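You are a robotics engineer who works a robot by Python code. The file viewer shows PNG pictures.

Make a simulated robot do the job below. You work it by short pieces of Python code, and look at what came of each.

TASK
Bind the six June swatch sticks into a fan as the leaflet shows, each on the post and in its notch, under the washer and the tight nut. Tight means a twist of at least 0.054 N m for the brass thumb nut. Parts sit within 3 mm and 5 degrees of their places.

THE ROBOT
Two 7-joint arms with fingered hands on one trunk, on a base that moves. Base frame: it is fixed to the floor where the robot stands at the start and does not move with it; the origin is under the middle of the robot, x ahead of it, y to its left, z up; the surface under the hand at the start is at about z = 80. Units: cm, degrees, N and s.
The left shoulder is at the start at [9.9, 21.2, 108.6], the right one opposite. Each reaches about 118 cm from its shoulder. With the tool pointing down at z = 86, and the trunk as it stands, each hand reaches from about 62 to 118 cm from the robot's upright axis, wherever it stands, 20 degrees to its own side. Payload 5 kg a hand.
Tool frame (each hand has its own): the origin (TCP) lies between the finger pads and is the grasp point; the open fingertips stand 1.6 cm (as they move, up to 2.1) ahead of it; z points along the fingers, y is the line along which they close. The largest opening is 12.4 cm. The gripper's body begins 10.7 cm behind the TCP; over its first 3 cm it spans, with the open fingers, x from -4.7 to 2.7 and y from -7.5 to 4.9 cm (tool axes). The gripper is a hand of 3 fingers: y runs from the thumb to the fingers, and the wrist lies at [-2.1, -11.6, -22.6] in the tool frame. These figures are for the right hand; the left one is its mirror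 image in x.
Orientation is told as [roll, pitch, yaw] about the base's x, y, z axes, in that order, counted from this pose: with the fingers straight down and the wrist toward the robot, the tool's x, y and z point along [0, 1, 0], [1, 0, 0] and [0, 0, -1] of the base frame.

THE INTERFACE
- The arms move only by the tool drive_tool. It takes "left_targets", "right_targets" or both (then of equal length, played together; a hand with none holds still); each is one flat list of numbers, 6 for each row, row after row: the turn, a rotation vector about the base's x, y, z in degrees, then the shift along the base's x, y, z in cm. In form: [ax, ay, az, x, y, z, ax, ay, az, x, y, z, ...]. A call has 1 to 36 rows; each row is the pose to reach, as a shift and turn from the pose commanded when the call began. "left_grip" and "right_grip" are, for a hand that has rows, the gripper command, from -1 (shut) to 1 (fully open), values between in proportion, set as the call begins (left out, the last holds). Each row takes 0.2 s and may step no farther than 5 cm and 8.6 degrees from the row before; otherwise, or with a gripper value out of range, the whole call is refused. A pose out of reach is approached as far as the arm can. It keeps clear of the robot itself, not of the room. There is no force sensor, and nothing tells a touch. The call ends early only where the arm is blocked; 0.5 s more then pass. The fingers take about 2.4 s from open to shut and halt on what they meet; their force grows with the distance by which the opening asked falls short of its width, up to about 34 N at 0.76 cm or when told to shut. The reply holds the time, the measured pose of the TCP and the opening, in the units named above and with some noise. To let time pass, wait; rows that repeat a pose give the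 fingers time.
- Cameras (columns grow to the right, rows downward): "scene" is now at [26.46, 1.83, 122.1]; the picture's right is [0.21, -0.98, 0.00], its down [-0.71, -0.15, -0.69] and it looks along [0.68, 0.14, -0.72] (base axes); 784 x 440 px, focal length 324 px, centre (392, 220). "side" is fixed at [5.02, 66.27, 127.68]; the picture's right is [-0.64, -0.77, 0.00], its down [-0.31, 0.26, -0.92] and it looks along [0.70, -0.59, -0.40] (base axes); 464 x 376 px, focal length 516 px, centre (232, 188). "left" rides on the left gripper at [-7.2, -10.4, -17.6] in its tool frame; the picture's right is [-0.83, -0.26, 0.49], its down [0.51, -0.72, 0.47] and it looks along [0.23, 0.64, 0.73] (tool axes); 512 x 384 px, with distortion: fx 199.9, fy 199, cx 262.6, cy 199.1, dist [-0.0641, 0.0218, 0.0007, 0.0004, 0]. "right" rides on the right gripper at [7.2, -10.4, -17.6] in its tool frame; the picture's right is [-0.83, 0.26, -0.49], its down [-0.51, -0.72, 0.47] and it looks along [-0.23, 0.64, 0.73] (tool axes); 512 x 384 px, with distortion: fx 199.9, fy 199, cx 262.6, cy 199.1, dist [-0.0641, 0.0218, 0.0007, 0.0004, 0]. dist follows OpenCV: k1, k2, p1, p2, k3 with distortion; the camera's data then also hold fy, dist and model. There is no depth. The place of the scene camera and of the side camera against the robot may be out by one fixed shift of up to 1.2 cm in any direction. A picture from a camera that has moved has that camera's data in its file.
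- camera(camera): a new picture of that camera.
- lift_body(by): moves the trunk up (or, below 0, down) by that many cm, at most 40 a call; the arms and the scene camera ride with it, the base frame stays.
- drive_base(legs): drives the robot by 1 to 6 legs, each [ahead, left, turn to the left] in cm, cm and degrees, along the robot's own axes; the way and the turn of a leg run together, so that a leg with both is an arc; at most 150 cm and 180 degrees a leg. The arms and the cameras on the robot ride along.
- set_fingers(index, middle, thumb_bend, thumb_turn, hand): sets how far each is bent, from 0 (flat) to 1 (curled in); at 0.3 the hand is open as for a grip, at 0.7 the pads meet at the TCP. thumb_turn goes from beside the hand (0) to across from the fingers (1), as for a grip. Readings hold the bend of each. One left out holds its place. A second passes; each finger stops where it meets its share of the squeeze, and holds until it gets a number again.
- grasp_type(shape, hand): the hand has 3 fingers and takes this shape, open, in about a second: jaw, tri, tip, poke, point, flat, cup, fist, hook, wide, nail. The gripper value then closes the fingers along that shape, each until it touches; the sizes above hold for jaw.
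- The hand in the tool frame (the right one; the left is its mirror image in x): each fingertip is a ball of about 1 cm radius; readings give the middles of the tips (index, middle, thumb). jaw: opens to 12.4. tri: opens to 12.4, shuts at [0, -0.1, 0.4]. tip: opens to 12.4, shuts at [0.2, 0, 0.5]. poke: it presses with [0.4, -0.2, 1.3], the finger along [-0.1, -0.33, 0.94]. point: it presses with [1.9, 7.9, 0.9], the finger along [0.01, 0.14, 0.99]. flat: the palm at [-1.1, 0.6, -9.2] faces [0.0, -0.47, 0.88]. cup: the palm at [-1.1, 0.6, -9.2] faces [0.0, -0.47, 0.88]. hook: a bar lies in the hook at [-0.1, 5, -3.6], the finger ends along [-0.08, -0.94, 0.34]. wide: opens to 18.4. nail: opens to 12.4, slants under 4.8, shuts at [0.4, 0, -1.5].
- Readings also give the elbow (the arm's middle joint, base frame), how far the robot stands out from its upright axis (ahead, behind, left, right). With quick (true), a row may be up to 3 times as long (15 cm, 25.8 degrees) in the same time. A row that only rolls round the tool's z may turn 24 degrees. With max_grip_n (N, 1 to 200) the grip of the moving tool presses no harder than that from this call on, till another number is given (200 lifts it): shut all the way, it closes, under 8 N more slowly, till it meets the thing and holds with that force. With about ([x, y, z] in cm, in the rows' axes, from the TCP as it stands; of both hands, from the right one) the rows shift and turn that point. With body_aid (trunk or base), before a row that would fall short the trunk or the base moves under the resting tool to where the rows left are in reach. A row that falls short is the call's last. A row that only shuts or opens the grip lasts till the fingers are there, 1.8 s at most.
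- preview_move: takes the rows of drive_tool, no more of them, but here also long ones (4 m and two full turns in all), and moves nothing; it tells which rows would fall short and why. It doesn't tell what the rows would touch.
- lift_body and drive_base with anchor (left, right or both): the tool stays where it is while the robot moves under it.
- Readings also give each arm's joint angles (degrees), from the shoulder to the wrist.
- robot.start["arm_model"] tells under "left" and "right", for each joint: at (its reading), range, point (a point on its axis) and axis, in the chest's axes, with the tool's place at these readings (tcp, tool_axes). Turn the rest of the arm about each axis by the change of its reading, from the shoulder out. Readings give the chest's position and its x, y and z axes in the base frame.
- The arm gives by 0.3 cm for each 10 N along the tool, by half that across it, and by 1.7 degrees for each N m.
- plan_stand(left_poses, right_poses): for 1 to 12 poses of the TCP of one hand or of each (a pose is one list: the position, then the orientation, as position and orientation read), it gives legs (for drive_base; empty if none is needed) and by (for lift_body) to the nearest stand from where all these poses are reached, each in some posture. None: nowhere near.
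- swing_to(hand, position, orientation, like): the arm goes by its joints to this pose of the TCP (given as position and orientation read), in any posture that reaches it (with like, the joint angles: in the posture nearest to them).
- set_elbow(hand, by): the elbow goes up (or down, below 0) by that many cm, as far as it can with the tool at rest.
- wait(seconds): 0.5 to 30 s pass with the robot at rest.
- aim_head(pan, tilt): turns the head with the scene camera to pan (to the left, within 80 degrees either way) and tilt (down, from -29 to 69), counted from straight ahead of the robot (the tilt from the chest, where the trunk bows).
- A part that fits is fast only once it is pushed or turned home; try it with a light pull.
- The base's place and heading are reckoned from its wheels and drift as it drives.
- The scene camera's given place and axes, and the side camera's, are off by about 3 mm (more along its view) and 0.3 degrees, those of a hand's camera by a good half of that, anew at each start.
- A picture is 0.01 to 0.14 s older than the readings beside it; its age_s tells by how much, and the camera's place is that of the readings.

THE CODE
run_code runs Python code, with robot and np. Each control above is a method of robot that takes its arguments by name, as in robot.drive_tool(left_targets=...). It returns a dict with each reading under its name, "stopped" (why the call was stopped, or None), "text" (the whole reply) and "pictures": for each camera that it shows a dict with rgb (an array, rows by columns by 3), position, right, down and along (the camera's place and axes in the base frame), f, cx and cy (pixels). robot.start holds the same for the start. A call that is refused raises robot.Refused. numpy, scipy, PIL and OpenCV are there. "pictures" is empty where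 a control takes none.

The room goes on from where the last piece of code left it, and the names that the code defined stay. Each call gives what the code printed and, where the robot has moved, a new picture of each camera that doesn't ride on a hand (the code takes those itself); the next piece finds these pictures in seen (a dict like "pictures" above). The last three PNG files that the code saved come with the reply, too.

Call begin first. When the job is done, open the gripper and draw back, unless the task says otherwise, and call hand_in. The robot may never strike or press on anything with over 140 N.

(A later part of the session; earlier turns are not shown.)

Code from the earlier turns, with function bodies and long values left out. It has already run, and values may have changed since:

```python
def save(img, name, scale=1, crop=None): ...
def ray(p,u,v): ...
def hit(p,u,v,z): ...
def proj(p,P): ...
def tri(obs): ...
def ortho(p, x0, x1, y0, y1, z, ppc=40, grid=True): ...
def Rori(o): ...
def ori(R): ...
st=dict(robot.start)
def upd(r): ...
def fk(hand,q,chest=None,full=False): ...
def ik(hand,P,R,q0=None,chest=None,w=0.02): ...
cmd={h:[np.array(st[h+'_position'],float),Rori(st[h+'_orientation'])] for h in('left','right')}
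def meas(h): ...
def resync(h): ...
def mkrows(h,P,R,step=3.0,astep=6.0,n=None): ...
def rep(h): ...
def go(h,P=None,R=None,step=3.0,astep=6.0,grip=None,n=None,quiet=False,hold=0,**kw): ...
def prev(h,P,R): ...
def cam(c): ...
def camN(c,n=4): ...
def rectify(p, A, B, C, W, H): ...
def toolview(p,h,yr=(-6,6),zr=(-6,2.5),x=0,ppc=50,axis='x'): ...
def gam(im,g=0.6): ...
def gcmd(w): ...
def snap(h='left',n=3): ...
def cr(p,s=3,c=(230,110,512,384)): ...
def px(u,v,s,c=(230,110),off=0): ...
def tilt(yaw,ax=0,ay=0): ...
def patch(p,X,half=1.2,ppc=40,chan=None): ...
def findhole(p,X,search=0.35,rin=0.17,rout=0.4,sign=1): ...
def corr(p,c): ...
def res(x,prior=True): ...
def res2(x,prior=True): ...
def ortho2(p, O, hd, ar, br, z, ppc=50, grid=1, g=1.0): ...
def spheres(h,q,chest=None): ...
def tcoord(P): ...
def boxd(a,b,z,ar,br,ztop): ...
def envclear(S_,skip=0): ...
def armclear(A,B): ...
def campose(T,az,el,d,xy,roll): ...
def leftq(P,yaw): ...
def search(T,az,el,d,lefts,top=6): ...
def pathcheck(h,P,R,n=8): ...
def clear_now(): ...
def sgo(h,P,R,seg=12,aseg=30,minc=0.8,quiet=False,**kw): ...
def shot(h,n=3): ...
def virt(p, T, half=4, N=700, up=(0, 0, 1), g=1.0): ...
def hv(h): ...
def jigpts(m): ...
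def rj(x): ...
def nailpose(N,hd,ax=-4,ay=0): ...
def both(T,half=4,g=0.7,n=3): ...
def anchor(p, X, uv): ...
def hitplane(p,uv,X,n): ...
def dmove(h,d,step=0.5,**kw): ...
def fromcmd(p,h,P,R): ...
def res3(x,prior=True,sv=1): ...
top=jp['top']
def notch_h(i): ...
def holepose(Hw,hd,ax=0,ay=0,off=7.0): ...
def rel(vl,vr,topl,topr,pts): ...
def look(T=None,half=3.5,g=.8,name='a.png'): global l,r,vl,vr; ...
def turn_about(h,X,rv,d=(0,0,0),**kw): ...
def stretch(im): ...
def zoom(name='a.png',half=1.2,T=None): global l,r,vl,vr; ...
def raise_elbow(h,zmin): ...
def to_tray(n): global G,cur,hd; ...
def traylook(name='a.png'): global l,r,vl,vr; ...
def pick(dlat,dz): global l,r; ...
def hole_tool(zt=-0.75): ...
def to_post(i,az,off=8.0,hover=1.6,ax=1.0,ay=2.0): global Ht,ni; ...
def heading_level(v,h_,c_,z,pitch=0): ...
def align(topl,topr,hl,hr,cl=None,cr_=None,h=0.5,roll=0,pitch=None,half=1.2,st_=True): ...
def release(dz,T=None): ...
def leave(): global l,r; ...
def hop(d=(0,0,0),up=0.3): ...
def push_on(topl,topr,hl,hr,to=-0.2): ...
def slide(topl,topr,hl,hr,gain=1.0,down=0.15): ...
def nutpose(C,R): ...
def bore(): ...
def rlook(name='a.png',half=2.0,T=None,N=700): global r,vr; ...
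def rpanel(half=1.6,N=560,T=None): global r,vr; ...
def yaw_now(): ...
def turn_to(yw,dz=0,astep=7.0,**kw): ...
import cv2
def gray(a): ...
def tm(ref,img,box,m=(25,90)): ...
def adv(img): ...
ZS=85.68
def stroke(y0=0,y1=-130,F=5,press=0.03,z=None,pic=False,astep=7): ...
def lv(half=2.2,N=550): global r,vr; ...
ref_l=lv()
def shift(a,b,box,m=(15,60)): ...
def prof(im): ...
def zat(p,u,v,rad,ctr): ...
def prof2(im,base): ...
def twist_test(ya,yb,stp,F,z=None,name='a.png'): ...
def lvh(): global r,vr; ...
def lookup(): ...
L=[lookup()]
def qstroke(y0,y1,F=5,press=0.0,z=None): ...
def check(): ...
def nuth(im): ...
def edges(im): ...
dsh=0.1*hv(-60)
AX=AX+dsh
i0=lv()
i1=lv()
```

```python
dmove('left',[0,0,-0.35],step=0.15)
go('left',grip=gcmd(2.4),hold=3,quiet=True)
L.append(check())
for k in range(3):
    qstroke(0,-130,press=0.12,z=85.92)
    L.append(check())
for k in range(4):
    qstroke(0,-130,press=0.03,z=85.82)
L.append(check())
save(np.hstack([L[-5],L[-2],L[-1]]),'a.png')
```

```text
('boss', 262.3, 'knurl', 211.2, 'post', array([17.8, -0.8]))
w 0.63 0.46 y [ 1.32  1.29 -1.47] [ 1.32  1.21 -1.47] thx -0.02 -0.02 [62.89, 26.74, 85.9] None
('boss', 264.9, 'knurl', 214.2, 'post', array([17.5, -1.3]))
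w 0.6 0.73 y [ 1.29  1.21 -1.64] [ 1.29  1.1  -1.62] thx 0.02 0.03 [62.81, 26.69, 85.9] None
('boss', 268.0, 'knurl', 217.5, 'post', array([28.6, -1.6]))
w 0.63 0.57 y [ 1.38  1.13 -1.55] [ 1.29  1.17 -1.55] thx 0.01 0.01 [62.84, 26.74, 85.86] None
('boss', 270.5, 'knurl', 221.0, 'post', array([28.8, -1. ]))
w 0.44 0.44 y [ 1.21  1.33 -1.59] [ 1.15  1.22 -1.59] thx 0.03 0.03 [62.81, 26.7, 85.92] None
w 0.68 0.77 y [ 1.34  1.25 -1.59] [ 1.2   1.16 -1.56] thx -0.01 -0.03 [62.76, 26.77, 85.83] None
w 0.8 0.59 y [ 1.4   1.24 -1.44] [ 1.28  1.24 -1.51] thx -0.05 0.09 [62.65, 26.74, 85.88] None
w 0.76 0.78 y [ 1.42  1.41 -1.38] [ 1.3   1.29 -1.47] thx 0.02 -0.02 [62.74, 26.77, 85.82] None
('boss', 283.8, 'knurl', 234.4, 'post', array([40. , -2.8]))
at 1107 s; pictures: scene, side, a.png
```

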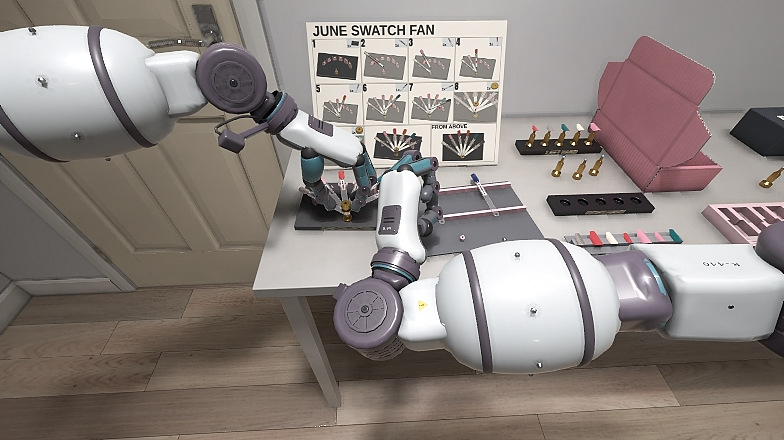

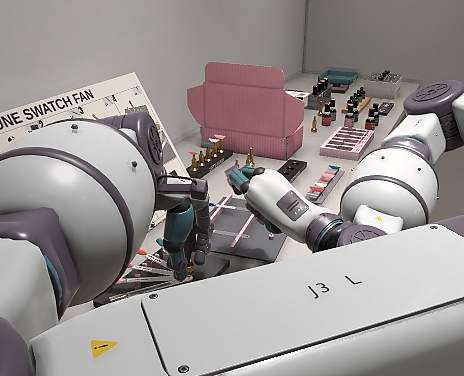

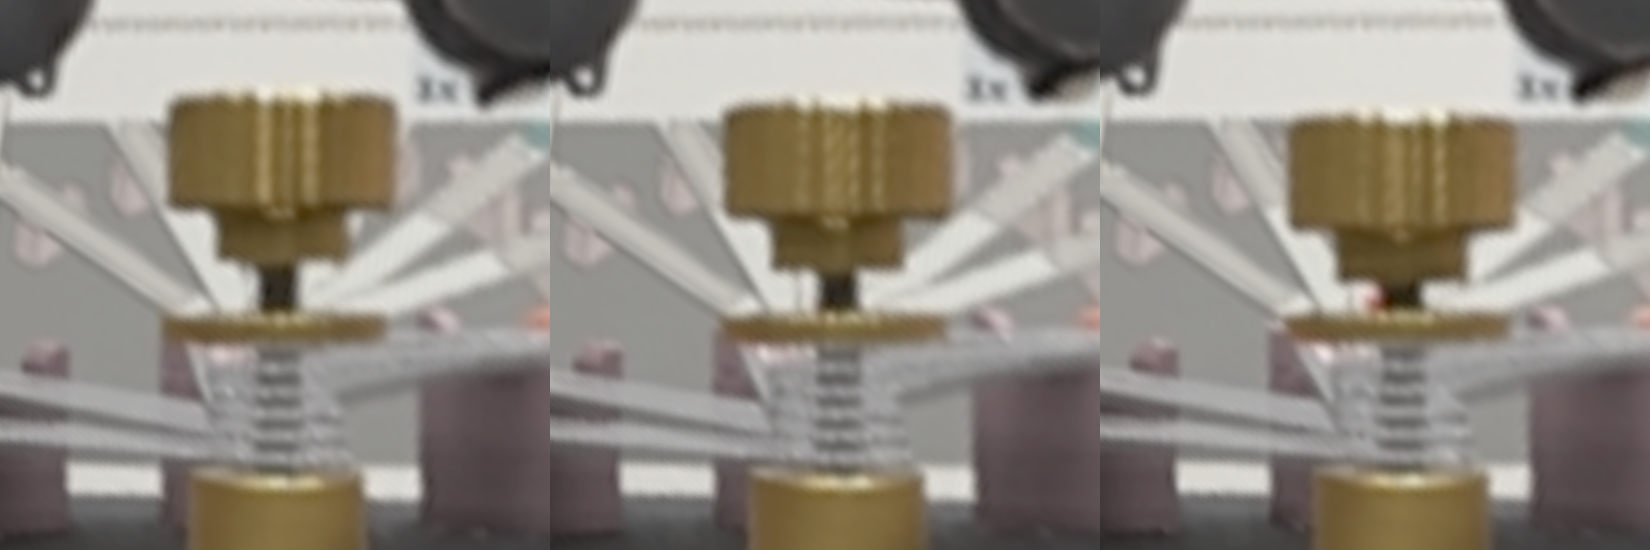

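```python
print(st['chest position'],st['chest axes'],st['left_elbow'],st['right_elbow'],st['left_joint angles'],clear_now(),st['robot x, y, heading'])
ref_l0=ref_l
def nuth(im):
    n_=shift(ref_l,im,(150,450,380,520),m=(100,20))
    M=np.float32([[1,0,-n_[0]],[0,1,-n_[1]]]); w_=cv2.warpAffine(im,M,(550,550)).astype(np.float32)
    cols=list(range(210,232))+list(range(298,320))
    p_=w_[:,cols,2].mean(1); p_=np.convolve(p_,np.ones(3)/3,'same')
    g_=np.diff(p_)
    j=235+np.argmax(g_[235:312]); a,b,c=g_[j-1:j+2]; e=j+0.5+0.5*(a-c)/(a-2*b+c)
    cols=list(range(160,185))+list(range(345,370))
    p2=w_[:,cols,2].mean(1); p2=np.convolve(p2,np.ones(3)/3,'same'); g2=np.diff(p2)
    j=185+np.argmax(g2[185:275]); a,b,c=g2[j-1:j+2]; e2=j+0.5+0.5*(a-c)/(a-2*b+c)
    return 'boss',round(float(e),1),'knurl',round(float(e2),1),'post',np.round(n_,1)
print(nuth(L[-1]))
for k in range(3):
    qstroke(0,-130,press=0.03,z=85.7)
L.append(check())
print(st['chest position'],st['left_elbow'],st['right_elbow'],clear_now())
save(np.hstack([ref_l,L[-1]]),'a.png')
```

```text
[7.68, 0.05, 112.77] [[0.8221, 0.0, -0.5694], [0.0, 1.0, -0.0001], [0.5694, 0.0001, 0.8221]] [23.99, 66.53, 109.95] [55.21, -29.43, 100.34] [116.5, 76.3, -85.2, 120.6, 98.7, -51.1, -19.1] [6.5 2.6 6. ] [-0.05, -0.09, -0.1]
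('boss', 283.8, 'knurl', 234.2, 'post', array([42.4, -2.6]))
w 0.43 0.45 y [ 1.38  1.18 -1.57] [ 1.31  1.07 -1.57] thx 0.04 0.04 [62.93, 26.76, 85.61] None
w 0.96 0.72 y [ 1.49  1.16 -1.52] [ 1.51  1.16 -1.55] thx 0.0 -0.04 [62.79, 26.68, 85.68] None
w 0.55 0.43 y [ 1.49  1.17 -1.52] [ 1.41  1.12 -1.4 ] thx -0.02 0.04 [62.81, 26.81, 85.57] None
('boss', 292.8, 'knurl', 242.0, 'post', array([32.7, -2.9]))
[7.6, 0.01, 113.43] [23.89, 67.0, 110.24] [55.01, -29.5, 101.06] [6.5 2.5 5.9]
at 1147 s; pictures: scene, side, a.png
```

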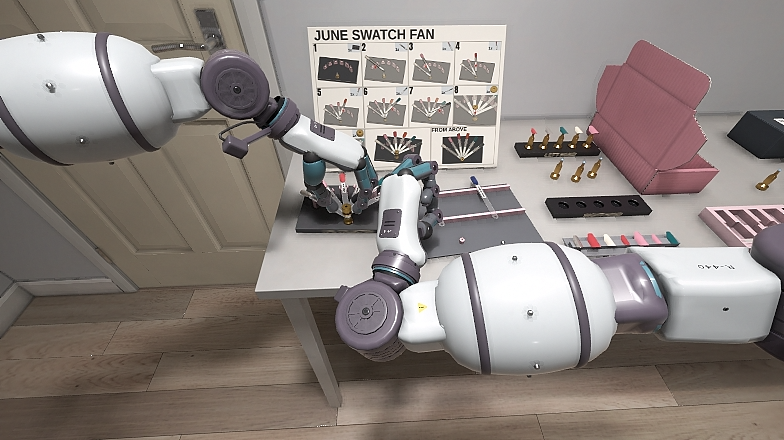

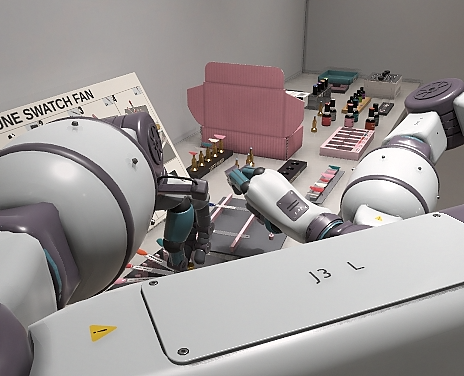

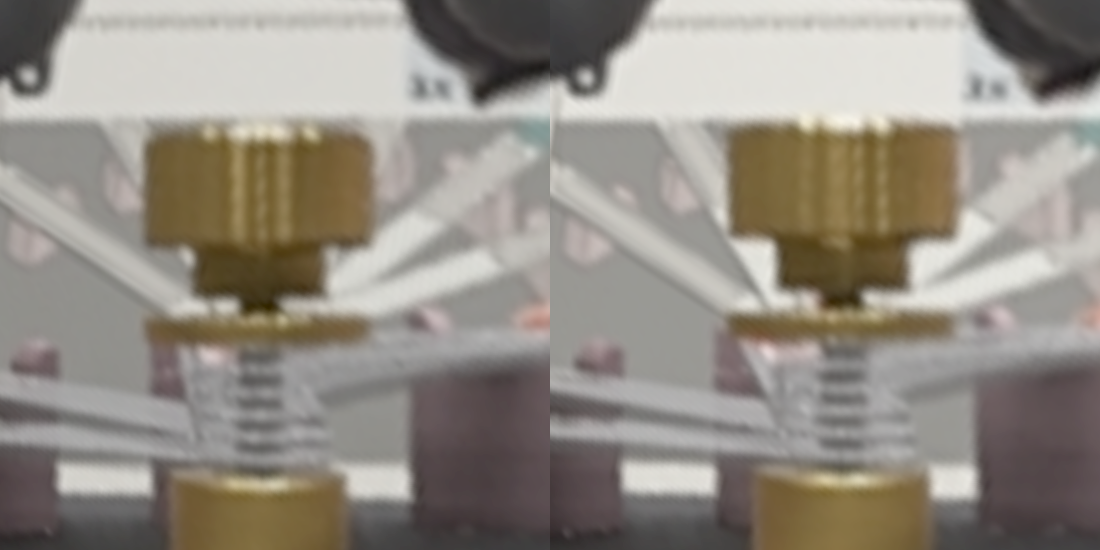

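```python
for k in range(3):
    qstroke(0,-130,press=0.03,z=85.66)
    L.append(check())
print(st['chest position'],st['left_elbow'],st['right_elbow'],clear_now())
save(np.hstack([ref_l,L[-1]]),'a.png')
```

```text
w 0.83 0.9 y [ 1.38  0.99 -1.71] [ 1.37  1.11 -1.61] thx -0.01 -0.06 [62.78, 26.69, 85.47] None
('boss', 295.4, 'knurl', 244.1, 'post', array([29.5, -1.1]))
w 1.0 0.44 y [ 1.34  0.99 -1.67] [ 1.58  0.48 -1.42] thx 0.0 0.13 [62.67, 26.58, 85.7] None
('boss', 293.1, 'knurl', 242.0, 'post', array([4.8, 2. ]))
w 0.55 0.66 y [ 0.87  1.02 -1.89] [ 1.22  0.83 -1.59] thx -0.01 0.13 [62.6, 26.72, 85.66] None
('boss', 295.1, 'knurl', 245.3, 'post', array([-3.3,  2.9]))
[7.6, -0.04, 113.07] [24.15, 66.76, 111.11] [55.03, -29.71, 100.63] [6.6 2.7 6. ]
at 1191 s; pictures: scene, side, a.png
```

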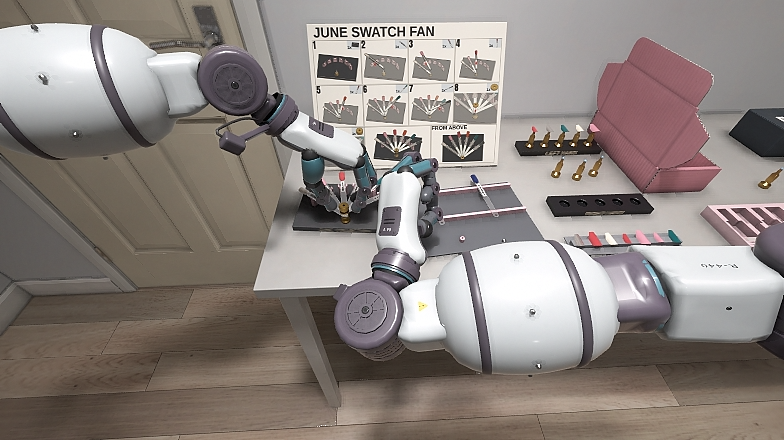

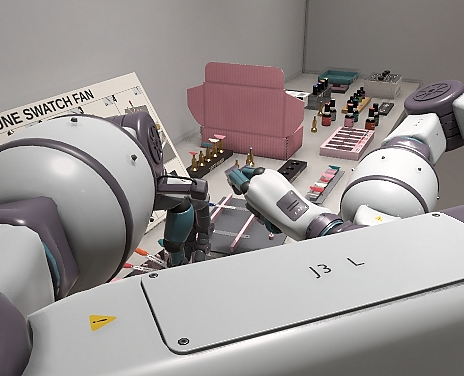

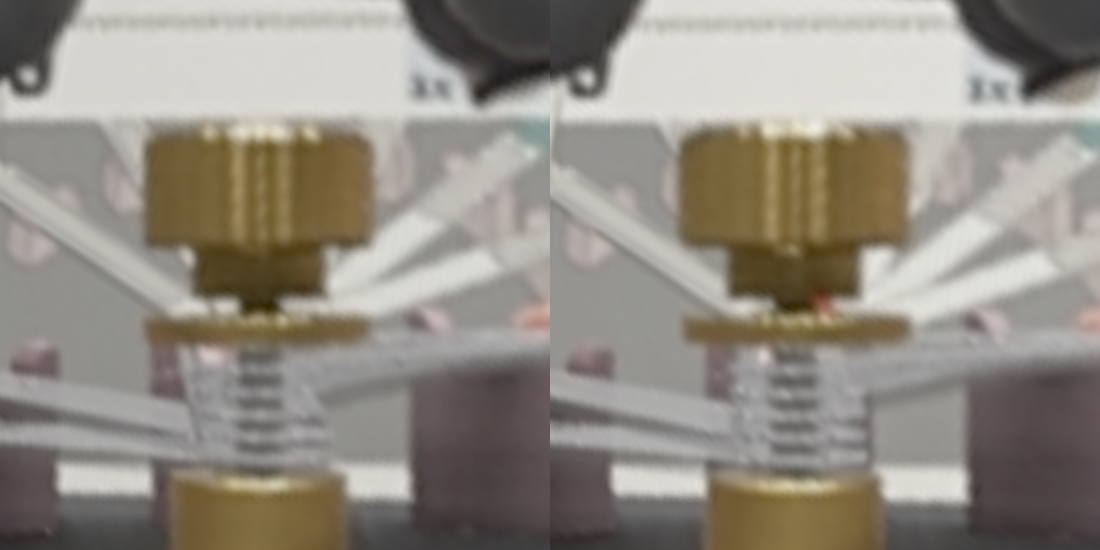

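```python
top_old=top.copy()
TN=np.array([59.3,26.7,84.6])
Pc3,Rc3=campose(TN,30,14,17.5,(-.95,-.5),120)
sgo('right',cmd['right'][0]+np.array([-1,-1,3]),cmd['right'][1],step=1.0)
sgo('right',Pc3,Rc3,step=1.0,astep=3.0)
dsh=np.array([-0.2,0.15,0]); AX=AX+dsh
dmove('left',dsh+np.array([0,0,0.3]),step=0.3)
look(np.array([top[0],top[1],84.8]),3.0,name='b.png')
dmove('left',[0,0,85.7-cmd['left'][0][2]],step=0.3)
go('left',grip=-1,hold=5,max_grip_n=8,quiet=True)
print(st['left_width'],st['left_fingertips'],st['left_position'],cmd['left'][0],AX)
look(np.array([top[0],top[1],84.8]),3.0)
```

```text
right pos [66.09 10.14 94.16] ori [-56.9, -55.9, 44.3] err [-0.22 -0.14 -0.17] [ 0.05  0.06 -0.19] w 1.47 elbow [53.81, -31.81, 98.08] q [108.3, 16.9, -103.8, 125.5, -37.0, -111.7, 61.1]
clear [6.5 5.9 7.5]
right pos [64.82 10.52 90.5 ] ori [-42.3, -45.1, 31.8] err [-0.01 -0.09  0.13] [-0.19 -0.11 -0.22] w 1.47 elbow [50.5, -31.75, 90.25] q [96.7, 17.0, -91.3, 127.0, -30.3, -108.7, 52.8]
clear [6.6 7.7 6.6]
0.44 [[-1.28, 1.17, 0.6], [1.13, 1.1, 0.43], [0.01, -1.6, 0.41]] [62.28, 27.05, 85.68] [62.368 26.904 85.7  ] [62.432 26.738 84.186]
at 1197 s; pictures: scene, side, b.png, a.png
```

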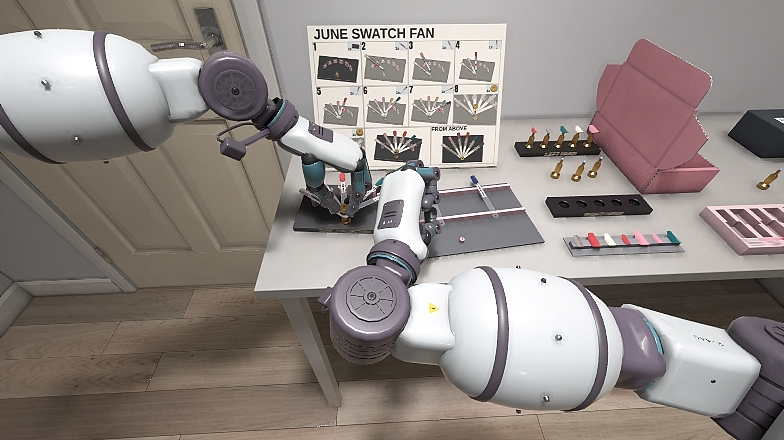

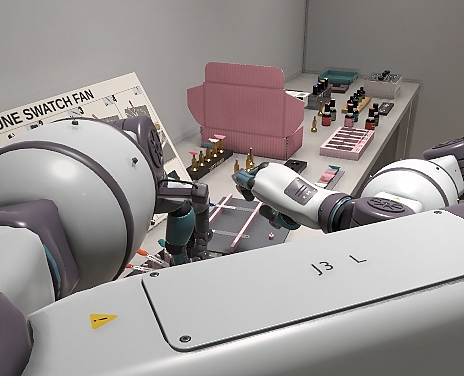

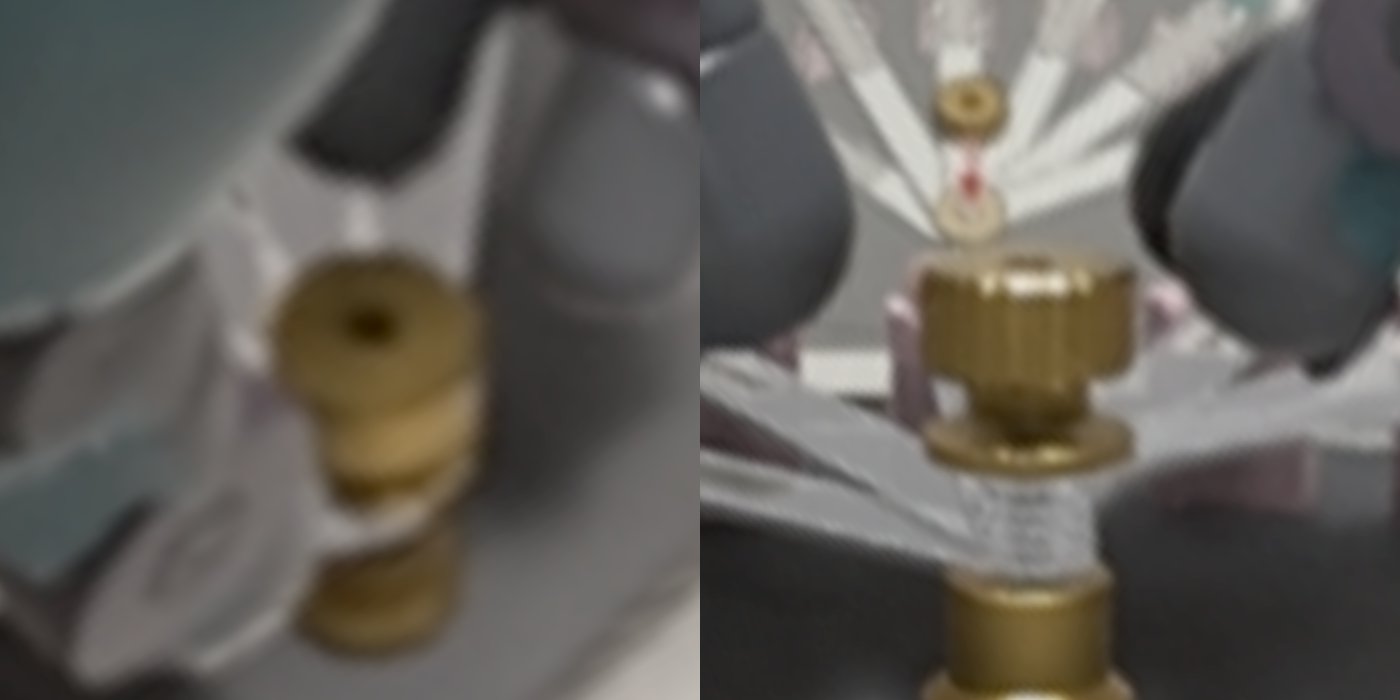

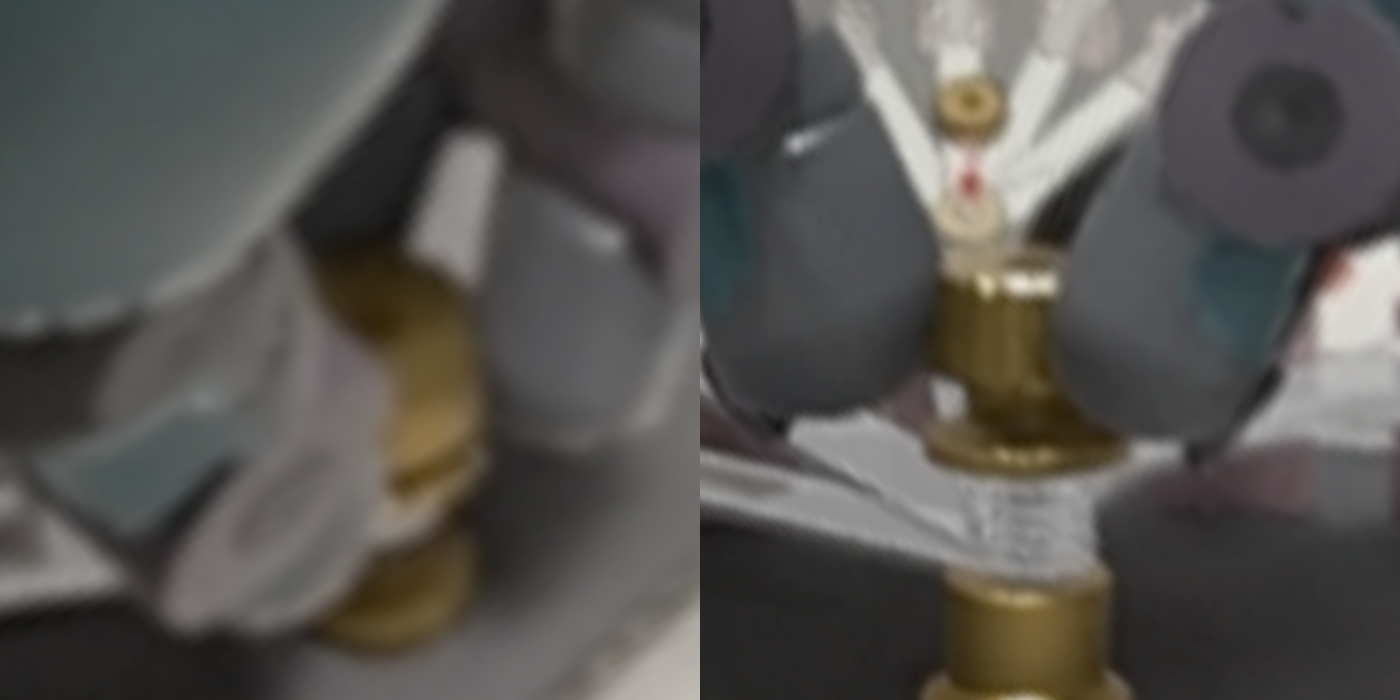

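```python
d1=np.array([-1.0,-0.1,0])
dmove('left',d1,step=0.15); AX=AX+d1
print(st['left_width'],st['left_fingertips'],st['left_position'],cmd['left'][0],st['left_orientation'],clear_now())
r=shot('right',3); vr=virt(r,np.array([top[0]-1,top[1],83.2]),6,900,g=0.7)
save(vr['rgb'],'a.png')
```

```text
0.62 [[-1.27, 1.08, 0.52], [1.21, 1.15, 0.54], [0.12, -1.5, 0.32]] [61.61, 26.91, 85.72] [61.368 26.804 85.7  ] [0.0, -2.1, -58.9] [6.  7.6 6.6]
at 1199 s; pictures: scene, side, a.png
```

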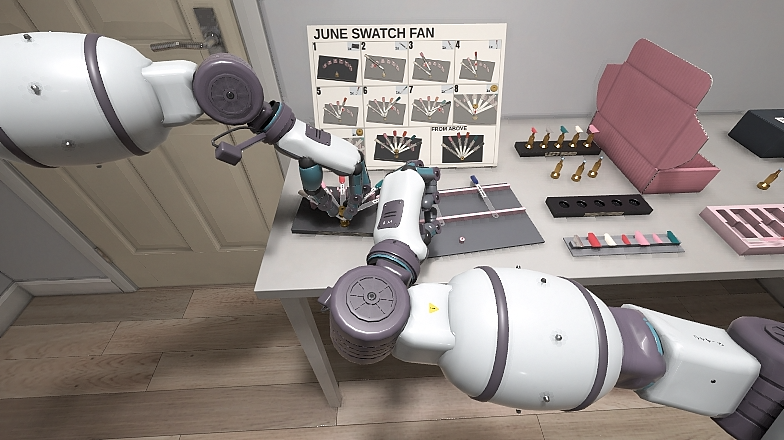

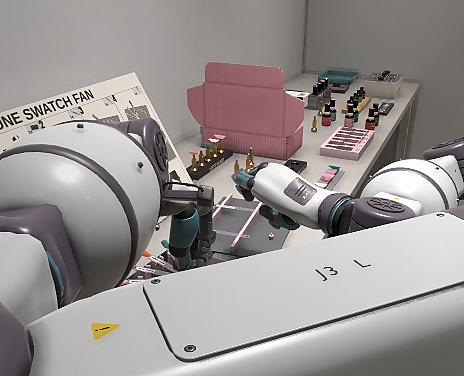

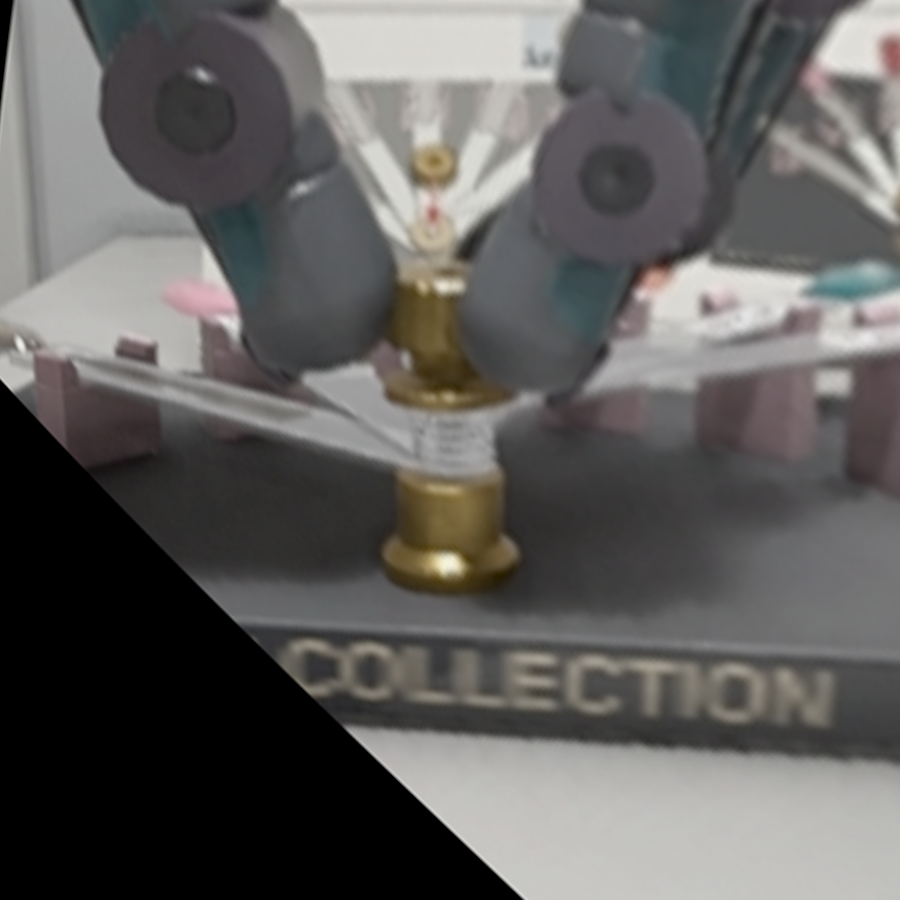

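```python
d1=np.array([-2.3,-0.2,0])
dmove('left',d1,step=0.15); AX=AX+d1
print(st['left_width'],st['left_fingertips'],st['left_position'],cmd['left'][0],st['left_orientation'],clear_now())
d1=np.array([0.28,0.02,0]); dmove('left',d1,step=0.15); AX=AX+d1
print(st['left_width'],st['left_fingertips'],st['left_position'],cmd['left'][0],st['left_orientation'])
go('left',grip=gcmd(2.4),hold=3,quiet=True)
dmove('left',[0,0,1.6],step=0.5)
raise_elbow('right',97)
Pm,Rm=meas('left'); TP=np.array([AX[0]-0.03,AX[1]+0.15,84.8]); print(TP,clear_now())
look(TP,3.0)
```

```text
0.6 [[-1.38, 0.98, 0.48], [1.32, 1.32, 0.51], [-0.02, -1.52, 0.32]] [59.19, 26.7, 85.64] [59.068 26.604 85.7  ] [0.1, -2.0, -59.0] [6.  7.6 5.9]
0.49 [[-1.32, 1.01, 0.6], [1.3, 1.23, 0.41], [0.01, -1.44, 0.39]] [59.31, 26.77, 85.64] [59.348 26.624 85.7  ] [0.0, -2.0, -59.1]
[59.382 26.608 84.8  ] [7.7 7.8 5.5]
at 1208 s; pictures: scene, side, a.png
```

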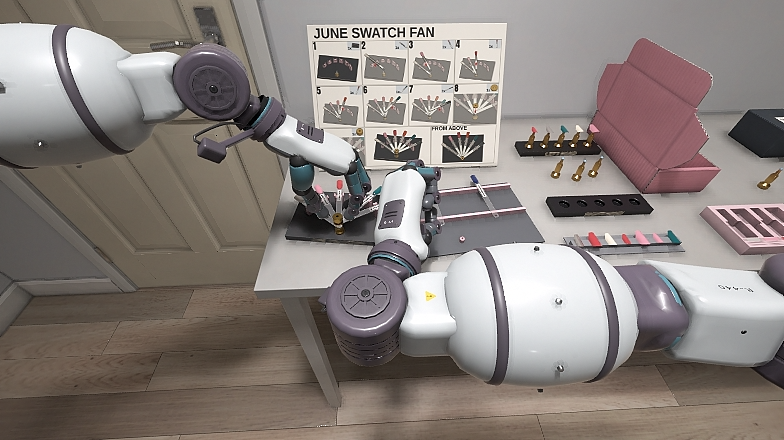

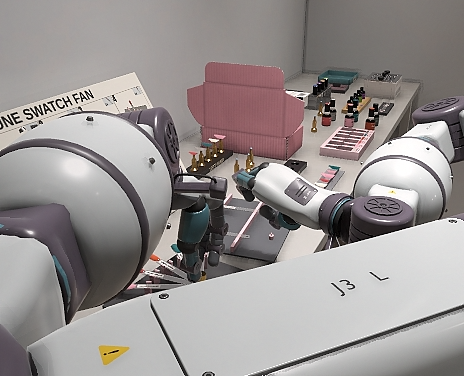

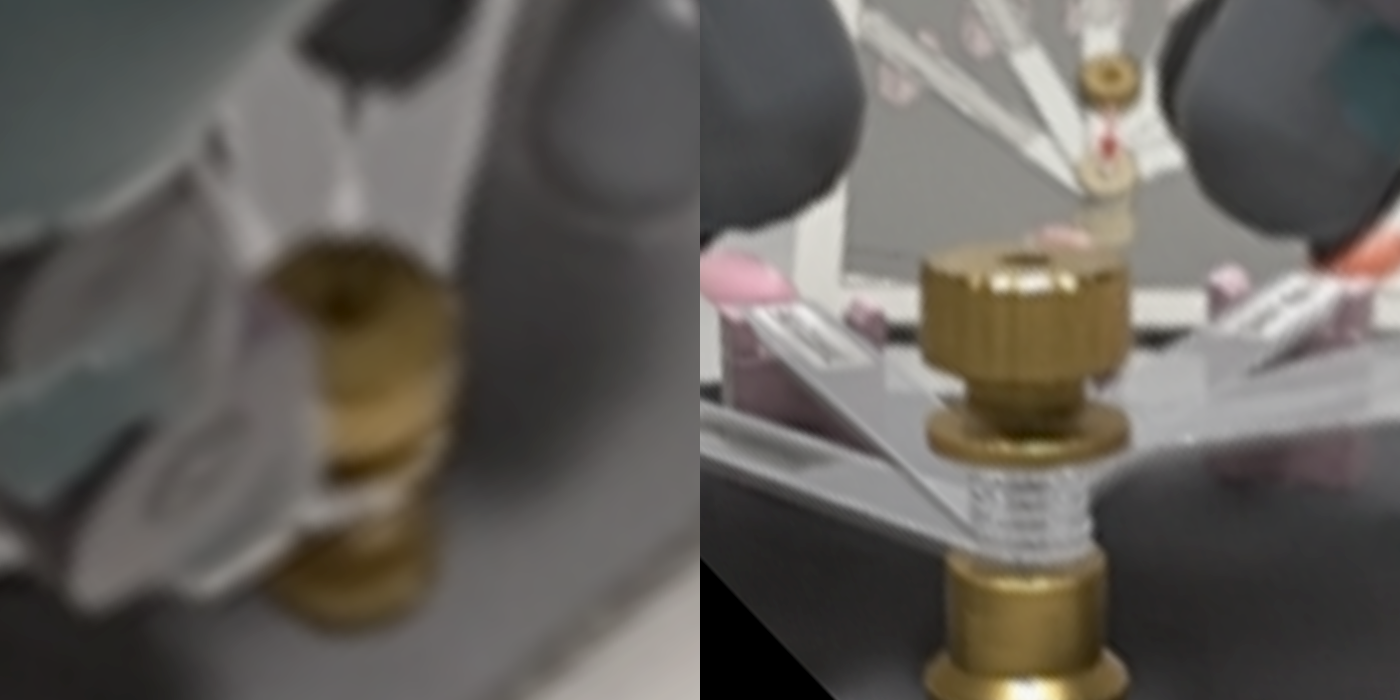

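```python
dsh=np.array([0.07,0.06,0]); AX=AX+dsh
TW=np.array([59.33,26.78,84.1])
dmove('left',dsh+np.array([0,0,85.95-cmd['left'][0][2]]),step=0.5)
dmove('left',[0,0,-0.25],step=0.25)
go('left',grip=-1,hold=4,max_grip_n=8,quiet=True)
p0=lv(); print(st['left_fingertips'],st['left_position'])
dmove('left',[0,0,0.22],step=0.12)
p1=lv(); print(st['left_fingertips'],st['left_position'])
print('nut shift',shift(p0,p1,(215,120,290,260),m=(15,20)),'post',shift(p0,p1,(150,450,380,520),m=(15,20)))
dmove('left',[0,0,-0.2],step=0.2)
go('left',grip=gcmd(2.4),hold=3,quiet=True)
save(np.hstack([p0,p1]),'b.png')
b_,s_=twist_test(-34,-73,-3,16,z=85.66)
```

```text
[[-1.21, 1.13, 0.52], [1.31, 1.19, 0.54], [-0.03, -1.49, 0.35]] [59.49, 26.73, 85.72]
[[-1.39, 1.12, 0.6], [1.23, 1.22, 0.43], [-0.03, -1.49, 0.35]] [59.41, 26.76, 85.8]
nut shift [0.014 1.768] post [-0.818  0.025]
1.05 [[-1.18, 1.33, 0.47], [1.28, 1.12, 0.39], [-0.02, -1.55, 0.32]] [59.19, 26.82, 85.64] [0.1, -2.0, -34.1]
-37.0 1.03 [[-1.18, 1.33, 0.47], [1.28, 1.12, 0.39], [-0.02, -1.55, 0.32]] [0.2, -2.0, -36.5] tower [-23.5  19.3] post [-0.8  0.7]
-40.0 1.02 [[-1.18, 1.33, 0.47], [1.28, 1.12, 0.39], [-0.09, -1.55, 0.25]] [-0.1, -1.8, -39.9] tower [-14.3  18.7] post [ 0.8 -0.1]
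-43.0 1.02 [[-1.18, 1.33, 0.47], [1.28, 1.12, 0.39], [-0.09, -1.55, 0.25]] [0.3, -2.0, -42.9] tower [-12.9  20.6] post [-1.7 -0.6]
-46.0 1.03 [[-1.2, 1.3, 0.48], [1.28, 1.12, 0.39], [-0.1, -1.31, 0.32]] [0.0, -2.1, -46.1] tower [ 7.5 20.7] post [-1.  -0.7]
-49.0 0.87 [[-1.19, 1.27, 0.39], [1.32, 0.96, 0.25], [0.08, -1.36, 0.31]] [0.1, -1.9, -49.0] tower [-2.4 20.6] post [-0.3 -0.6]
-52.0 0.78 [[-1.24, 1.3, 0.48], [1.31, 1.06, 0.41], [0.08, -1.36, 0.31]] [0.3, -2.0, -51.6] tower [-11.9  20.3] post [-0.4 -0.3]
-55.0 0.77 [[-1.24, 1.3, 0.48], [1.27, 0.99, 0.37], [0.08, -1.36, 0.31]] [0.2, -1.9, -54.4] tower [-18.3  20. ] post [-1.4 -0. ]
-58.0 0.9 [[-1.16, 1.31, 0.42], [1.27, 0.99, 0.37], [-0.04, -1.42, 0.29]] [0.3, -2.0, -57.9] tower [-10.3  21.3] post [-1.6 -1.3]
-61.0 0.9 [[-1.16, 1.31, 0.42], [1.27, 0.99, 0.37], [-0.04, -1.42, 0.29]] [0.0, -1.8, -60.6] tower [-18.1  20.5] post [-1.9 -0.5]
-64.0 0.9 [[-1.16, 1.31, 0.42], [1.27, 0.99, 0.37], [-0.11, -1.36, 0.3]] [0.0, -2.2, -63.9] tower [ 4.  21.2] post [-2.8 -1.2]
-67.0 0.93 [[-1.16, 1.31, 0.42], [1.27, 0.99, 0.37], [-0.11, -1.36, 0.3]] [0.1, -2.2, -67.0] tower [-23.3  19.2] post [-0.   0.8]
-70.0 0.69 [[-1.16, 1.31, 0.42], [1.21, 0.98, 0.4], [0.03, -1.4, 0.33]] [0.3, -2.2, -69.8] tower [-24.   19.4] post [-0.9  0.6]
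-73.0 0.63 [[-1.16, 1.31, 0.42], [1.21, 0.98, 0.4], [-0.01, -1.38, 0.39]] [0.0, -2.3, -72.8] tower [-23.5  20.4] post [-2.7 -0.4]
at 1230 s; pictures: scene, side, b.png, a.png
```

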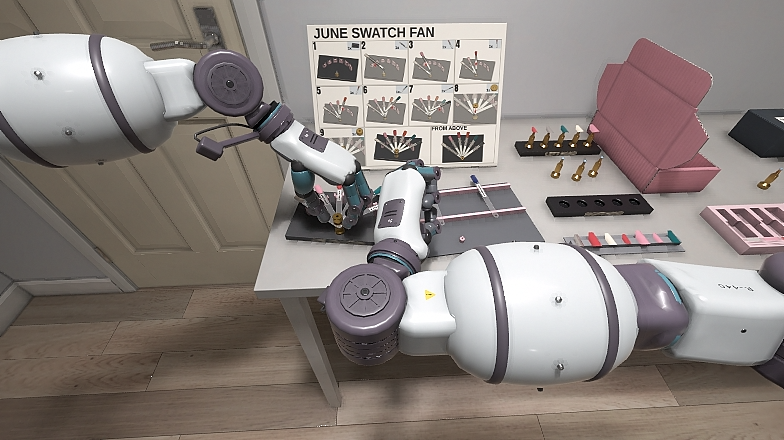

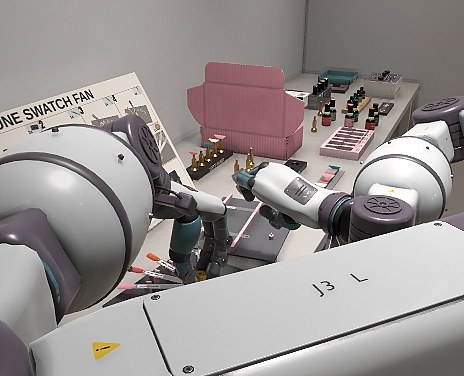

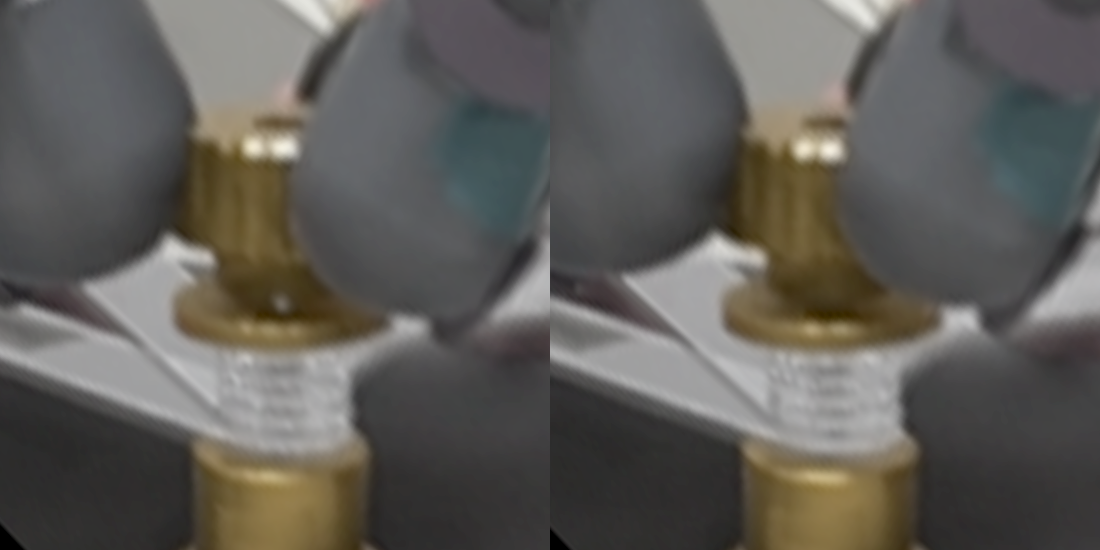

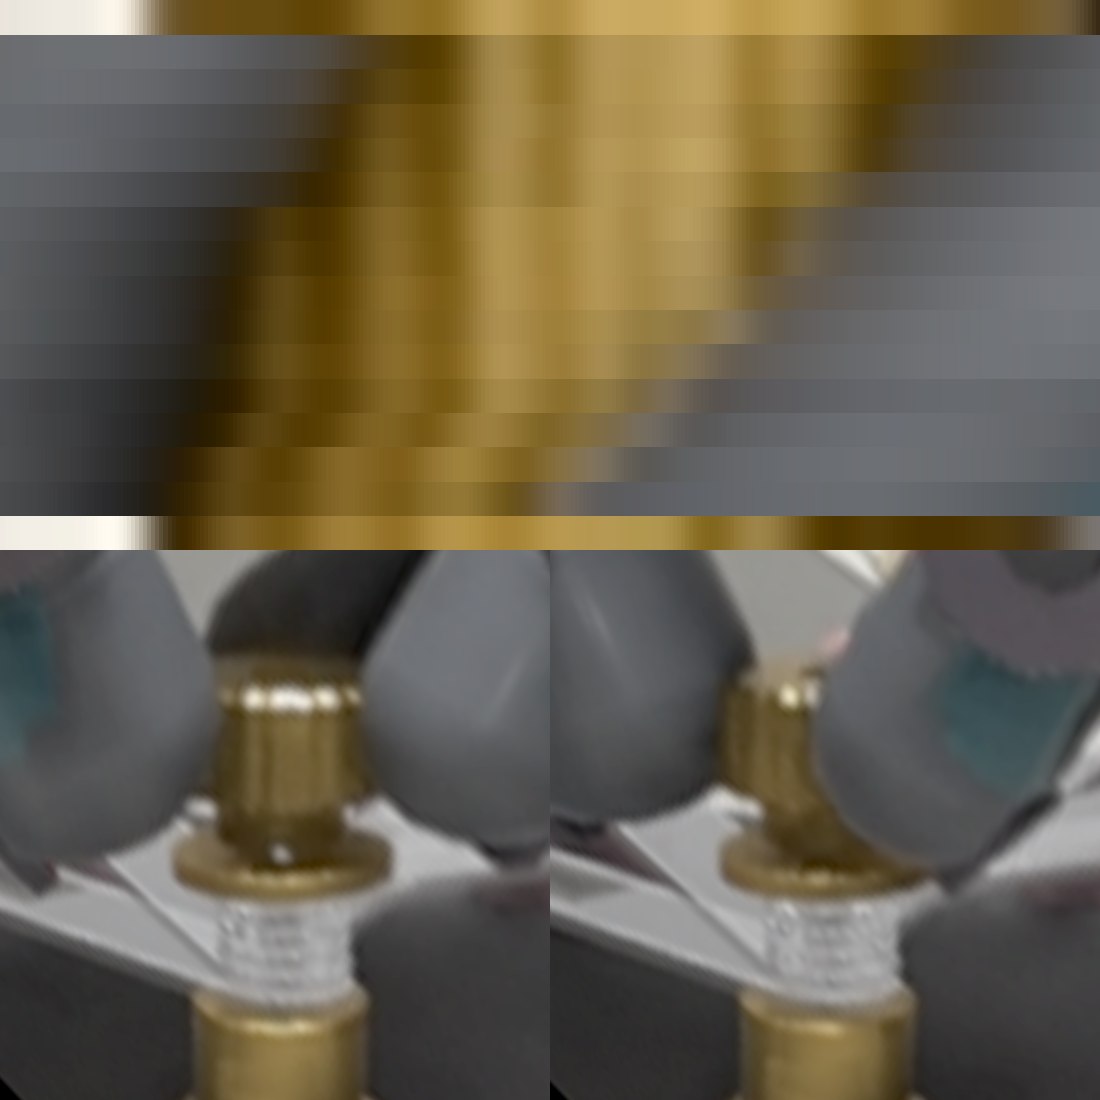

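```python
def twist2(ya,yb,stp,F,z=85.66,name='a.png'):
    dmove('left',[0,0,z+0.25-cmd['left'][0][2]],step=0.8)
    turn_to(ya)
    dmove('left',[0,0,-0.25],step=0.25)
    b_=lv()
    go('left',grip=-1,hold=8,max_grip_n=F,quiet=True)
    s_=[lv()]; lag=[]
    print(st['left_width'],st['left_fingertips'],st['left_position'],st['left_orientation'])
    for yw in np.arange(ya+stp,yb+stp/2,stp):
        turn_to(yw,astep=abs(stp)+0.1)
        s_.append(lv())
        tw=shift(b_,s_[-1],(10,310,200,440),m=(10,20)); n_=shift(b_,s_[-1],(150,450,380,520),m=(30,20))
        lag.append(st['left_orientation'][2]-yw)
        print(yw,st['left_width'],st['left_fingertips'],st['left_orientation'],'stick',np.round(tw-n_,1),'post',np.round(n_,1))
    go('left',grip=gcmd(2.4),hold=3,quiet=True)
    s_.append(lv()); print('mean lag',np.mean(lag),'after release',st['left_orientation'][2]-yb)
    sp=np.vstack([prof2(i,b_) for i in [b_]+s_])
    sp=cv2.resize(sp,(1100,550),interpolation=cv2.INTER_NEAREST)
    save(np.vstack([sp,np.hstack([b_,s_[-1]])]),name)
    return b_,s_
b2_,s2_=twist2(-30,-74,-4,20)
```

```text
0.87 [[-1.18, 1.22, 0.4], [1.27, 1.11, 0.33], [0.07, -1.5, 0.31]] [59.47, 26.83, 85.68] [0.0, -2.1, -30.1]
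-34.0 0.87 [[-1.18, 1.22, 0.4], [1.28, 1.06, 0.38], [-0.13, -1.49, 0.31]] [0.0, -2.0, -33.9] stick [1.6 1.4] post [ 1.6 -1.3]
-38.0 0.92 [[-1.3, 1.18, 0.38], [1.28, 1.06, 0.38], [-0.13, -1.49, 0.31]] [0.0, -2.0, -37.8] stick [2.2 1.5] post [-0.4 -1.3]
-42.0 0.71 [[-1.29, 1.24, 0.52], [1.33, 0.82, 0.34], [-0.13, -1.49, 0.31]] [0.0, -2.0, -42.0] stick [1.9 1.8] post [-0.8 -0.7]
-46.0 0.65 [[-1.29, 1.24, 0.52], [1.33, 0.82, 0.34], [-0.13, -1.49, 0.31]] [0.2, -1.9, -46.0] stick [1.  0.6] post [ 0.3 -0.6]
-50.0 0.71 [[-1.29, 1.24, 0.52], [1.29, 0.83, 0.36], [-0.29, -1.39, 0.24]] [0.1, -2.0, -49.8] stick [2.1 1.6] post [ 0.5 -0.4]
-54.0 0.66 [[-1.29, 1.24, 0.52], [1.39, 0.74, 0.44], [-0.29, -1.39, 0.24]] [0.1, -2.0, -53.7] stick [1.5 0.8] post [0.3 1.2]
-58.0 0.66 [[-1.29, 1.24, 0.52], [1.47, 0.69, 0.33], [-0.36, -1.44, 0.29]] [0.2, -2.0, -58.0] stick [-0.4 -0.4] post [-1.  -0.3]
-62.0 0.66 [[-1.25, 1.32, 0.54], [1.4, 0.61, 0.3], [-0.36, -1.44, 0.29]] [-0.2, -1.9, -61.9] stick [-1.6 -0.6] post [ 5.4 -0.3]
-66.0 0.67 [[-1.17, 1.38, 0.52], [1.39, 0.45, 0.31], [-0.38, -1.29, 0.31]] [-0.3, -2.1, -65.8] stick [-1.4 -0.7] post [5.2 1.7]
-70.0 0.72 [[-1.21, 1.21, 0.45], [1.31, 0.45, 0.25], [-0.38, -1.29, 0.31]] [-0.2, -2.1, -69.9] stick [-1.  -0.1] post [ 11.  -12.1]
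-74.0 0.64 [[-1.29, 1.42, 0.48], [1.27, 0.51, 0.28], [-0.38, -1.29, 0.31]] [-0.1, -2.2, -73.8] stick [-1.6 -2. ] post [0.1 8.8]
mean lag 0.1272727272727278 after release -0.09999999999999432
at 1244 s; pictures: scene, side, a.png
```

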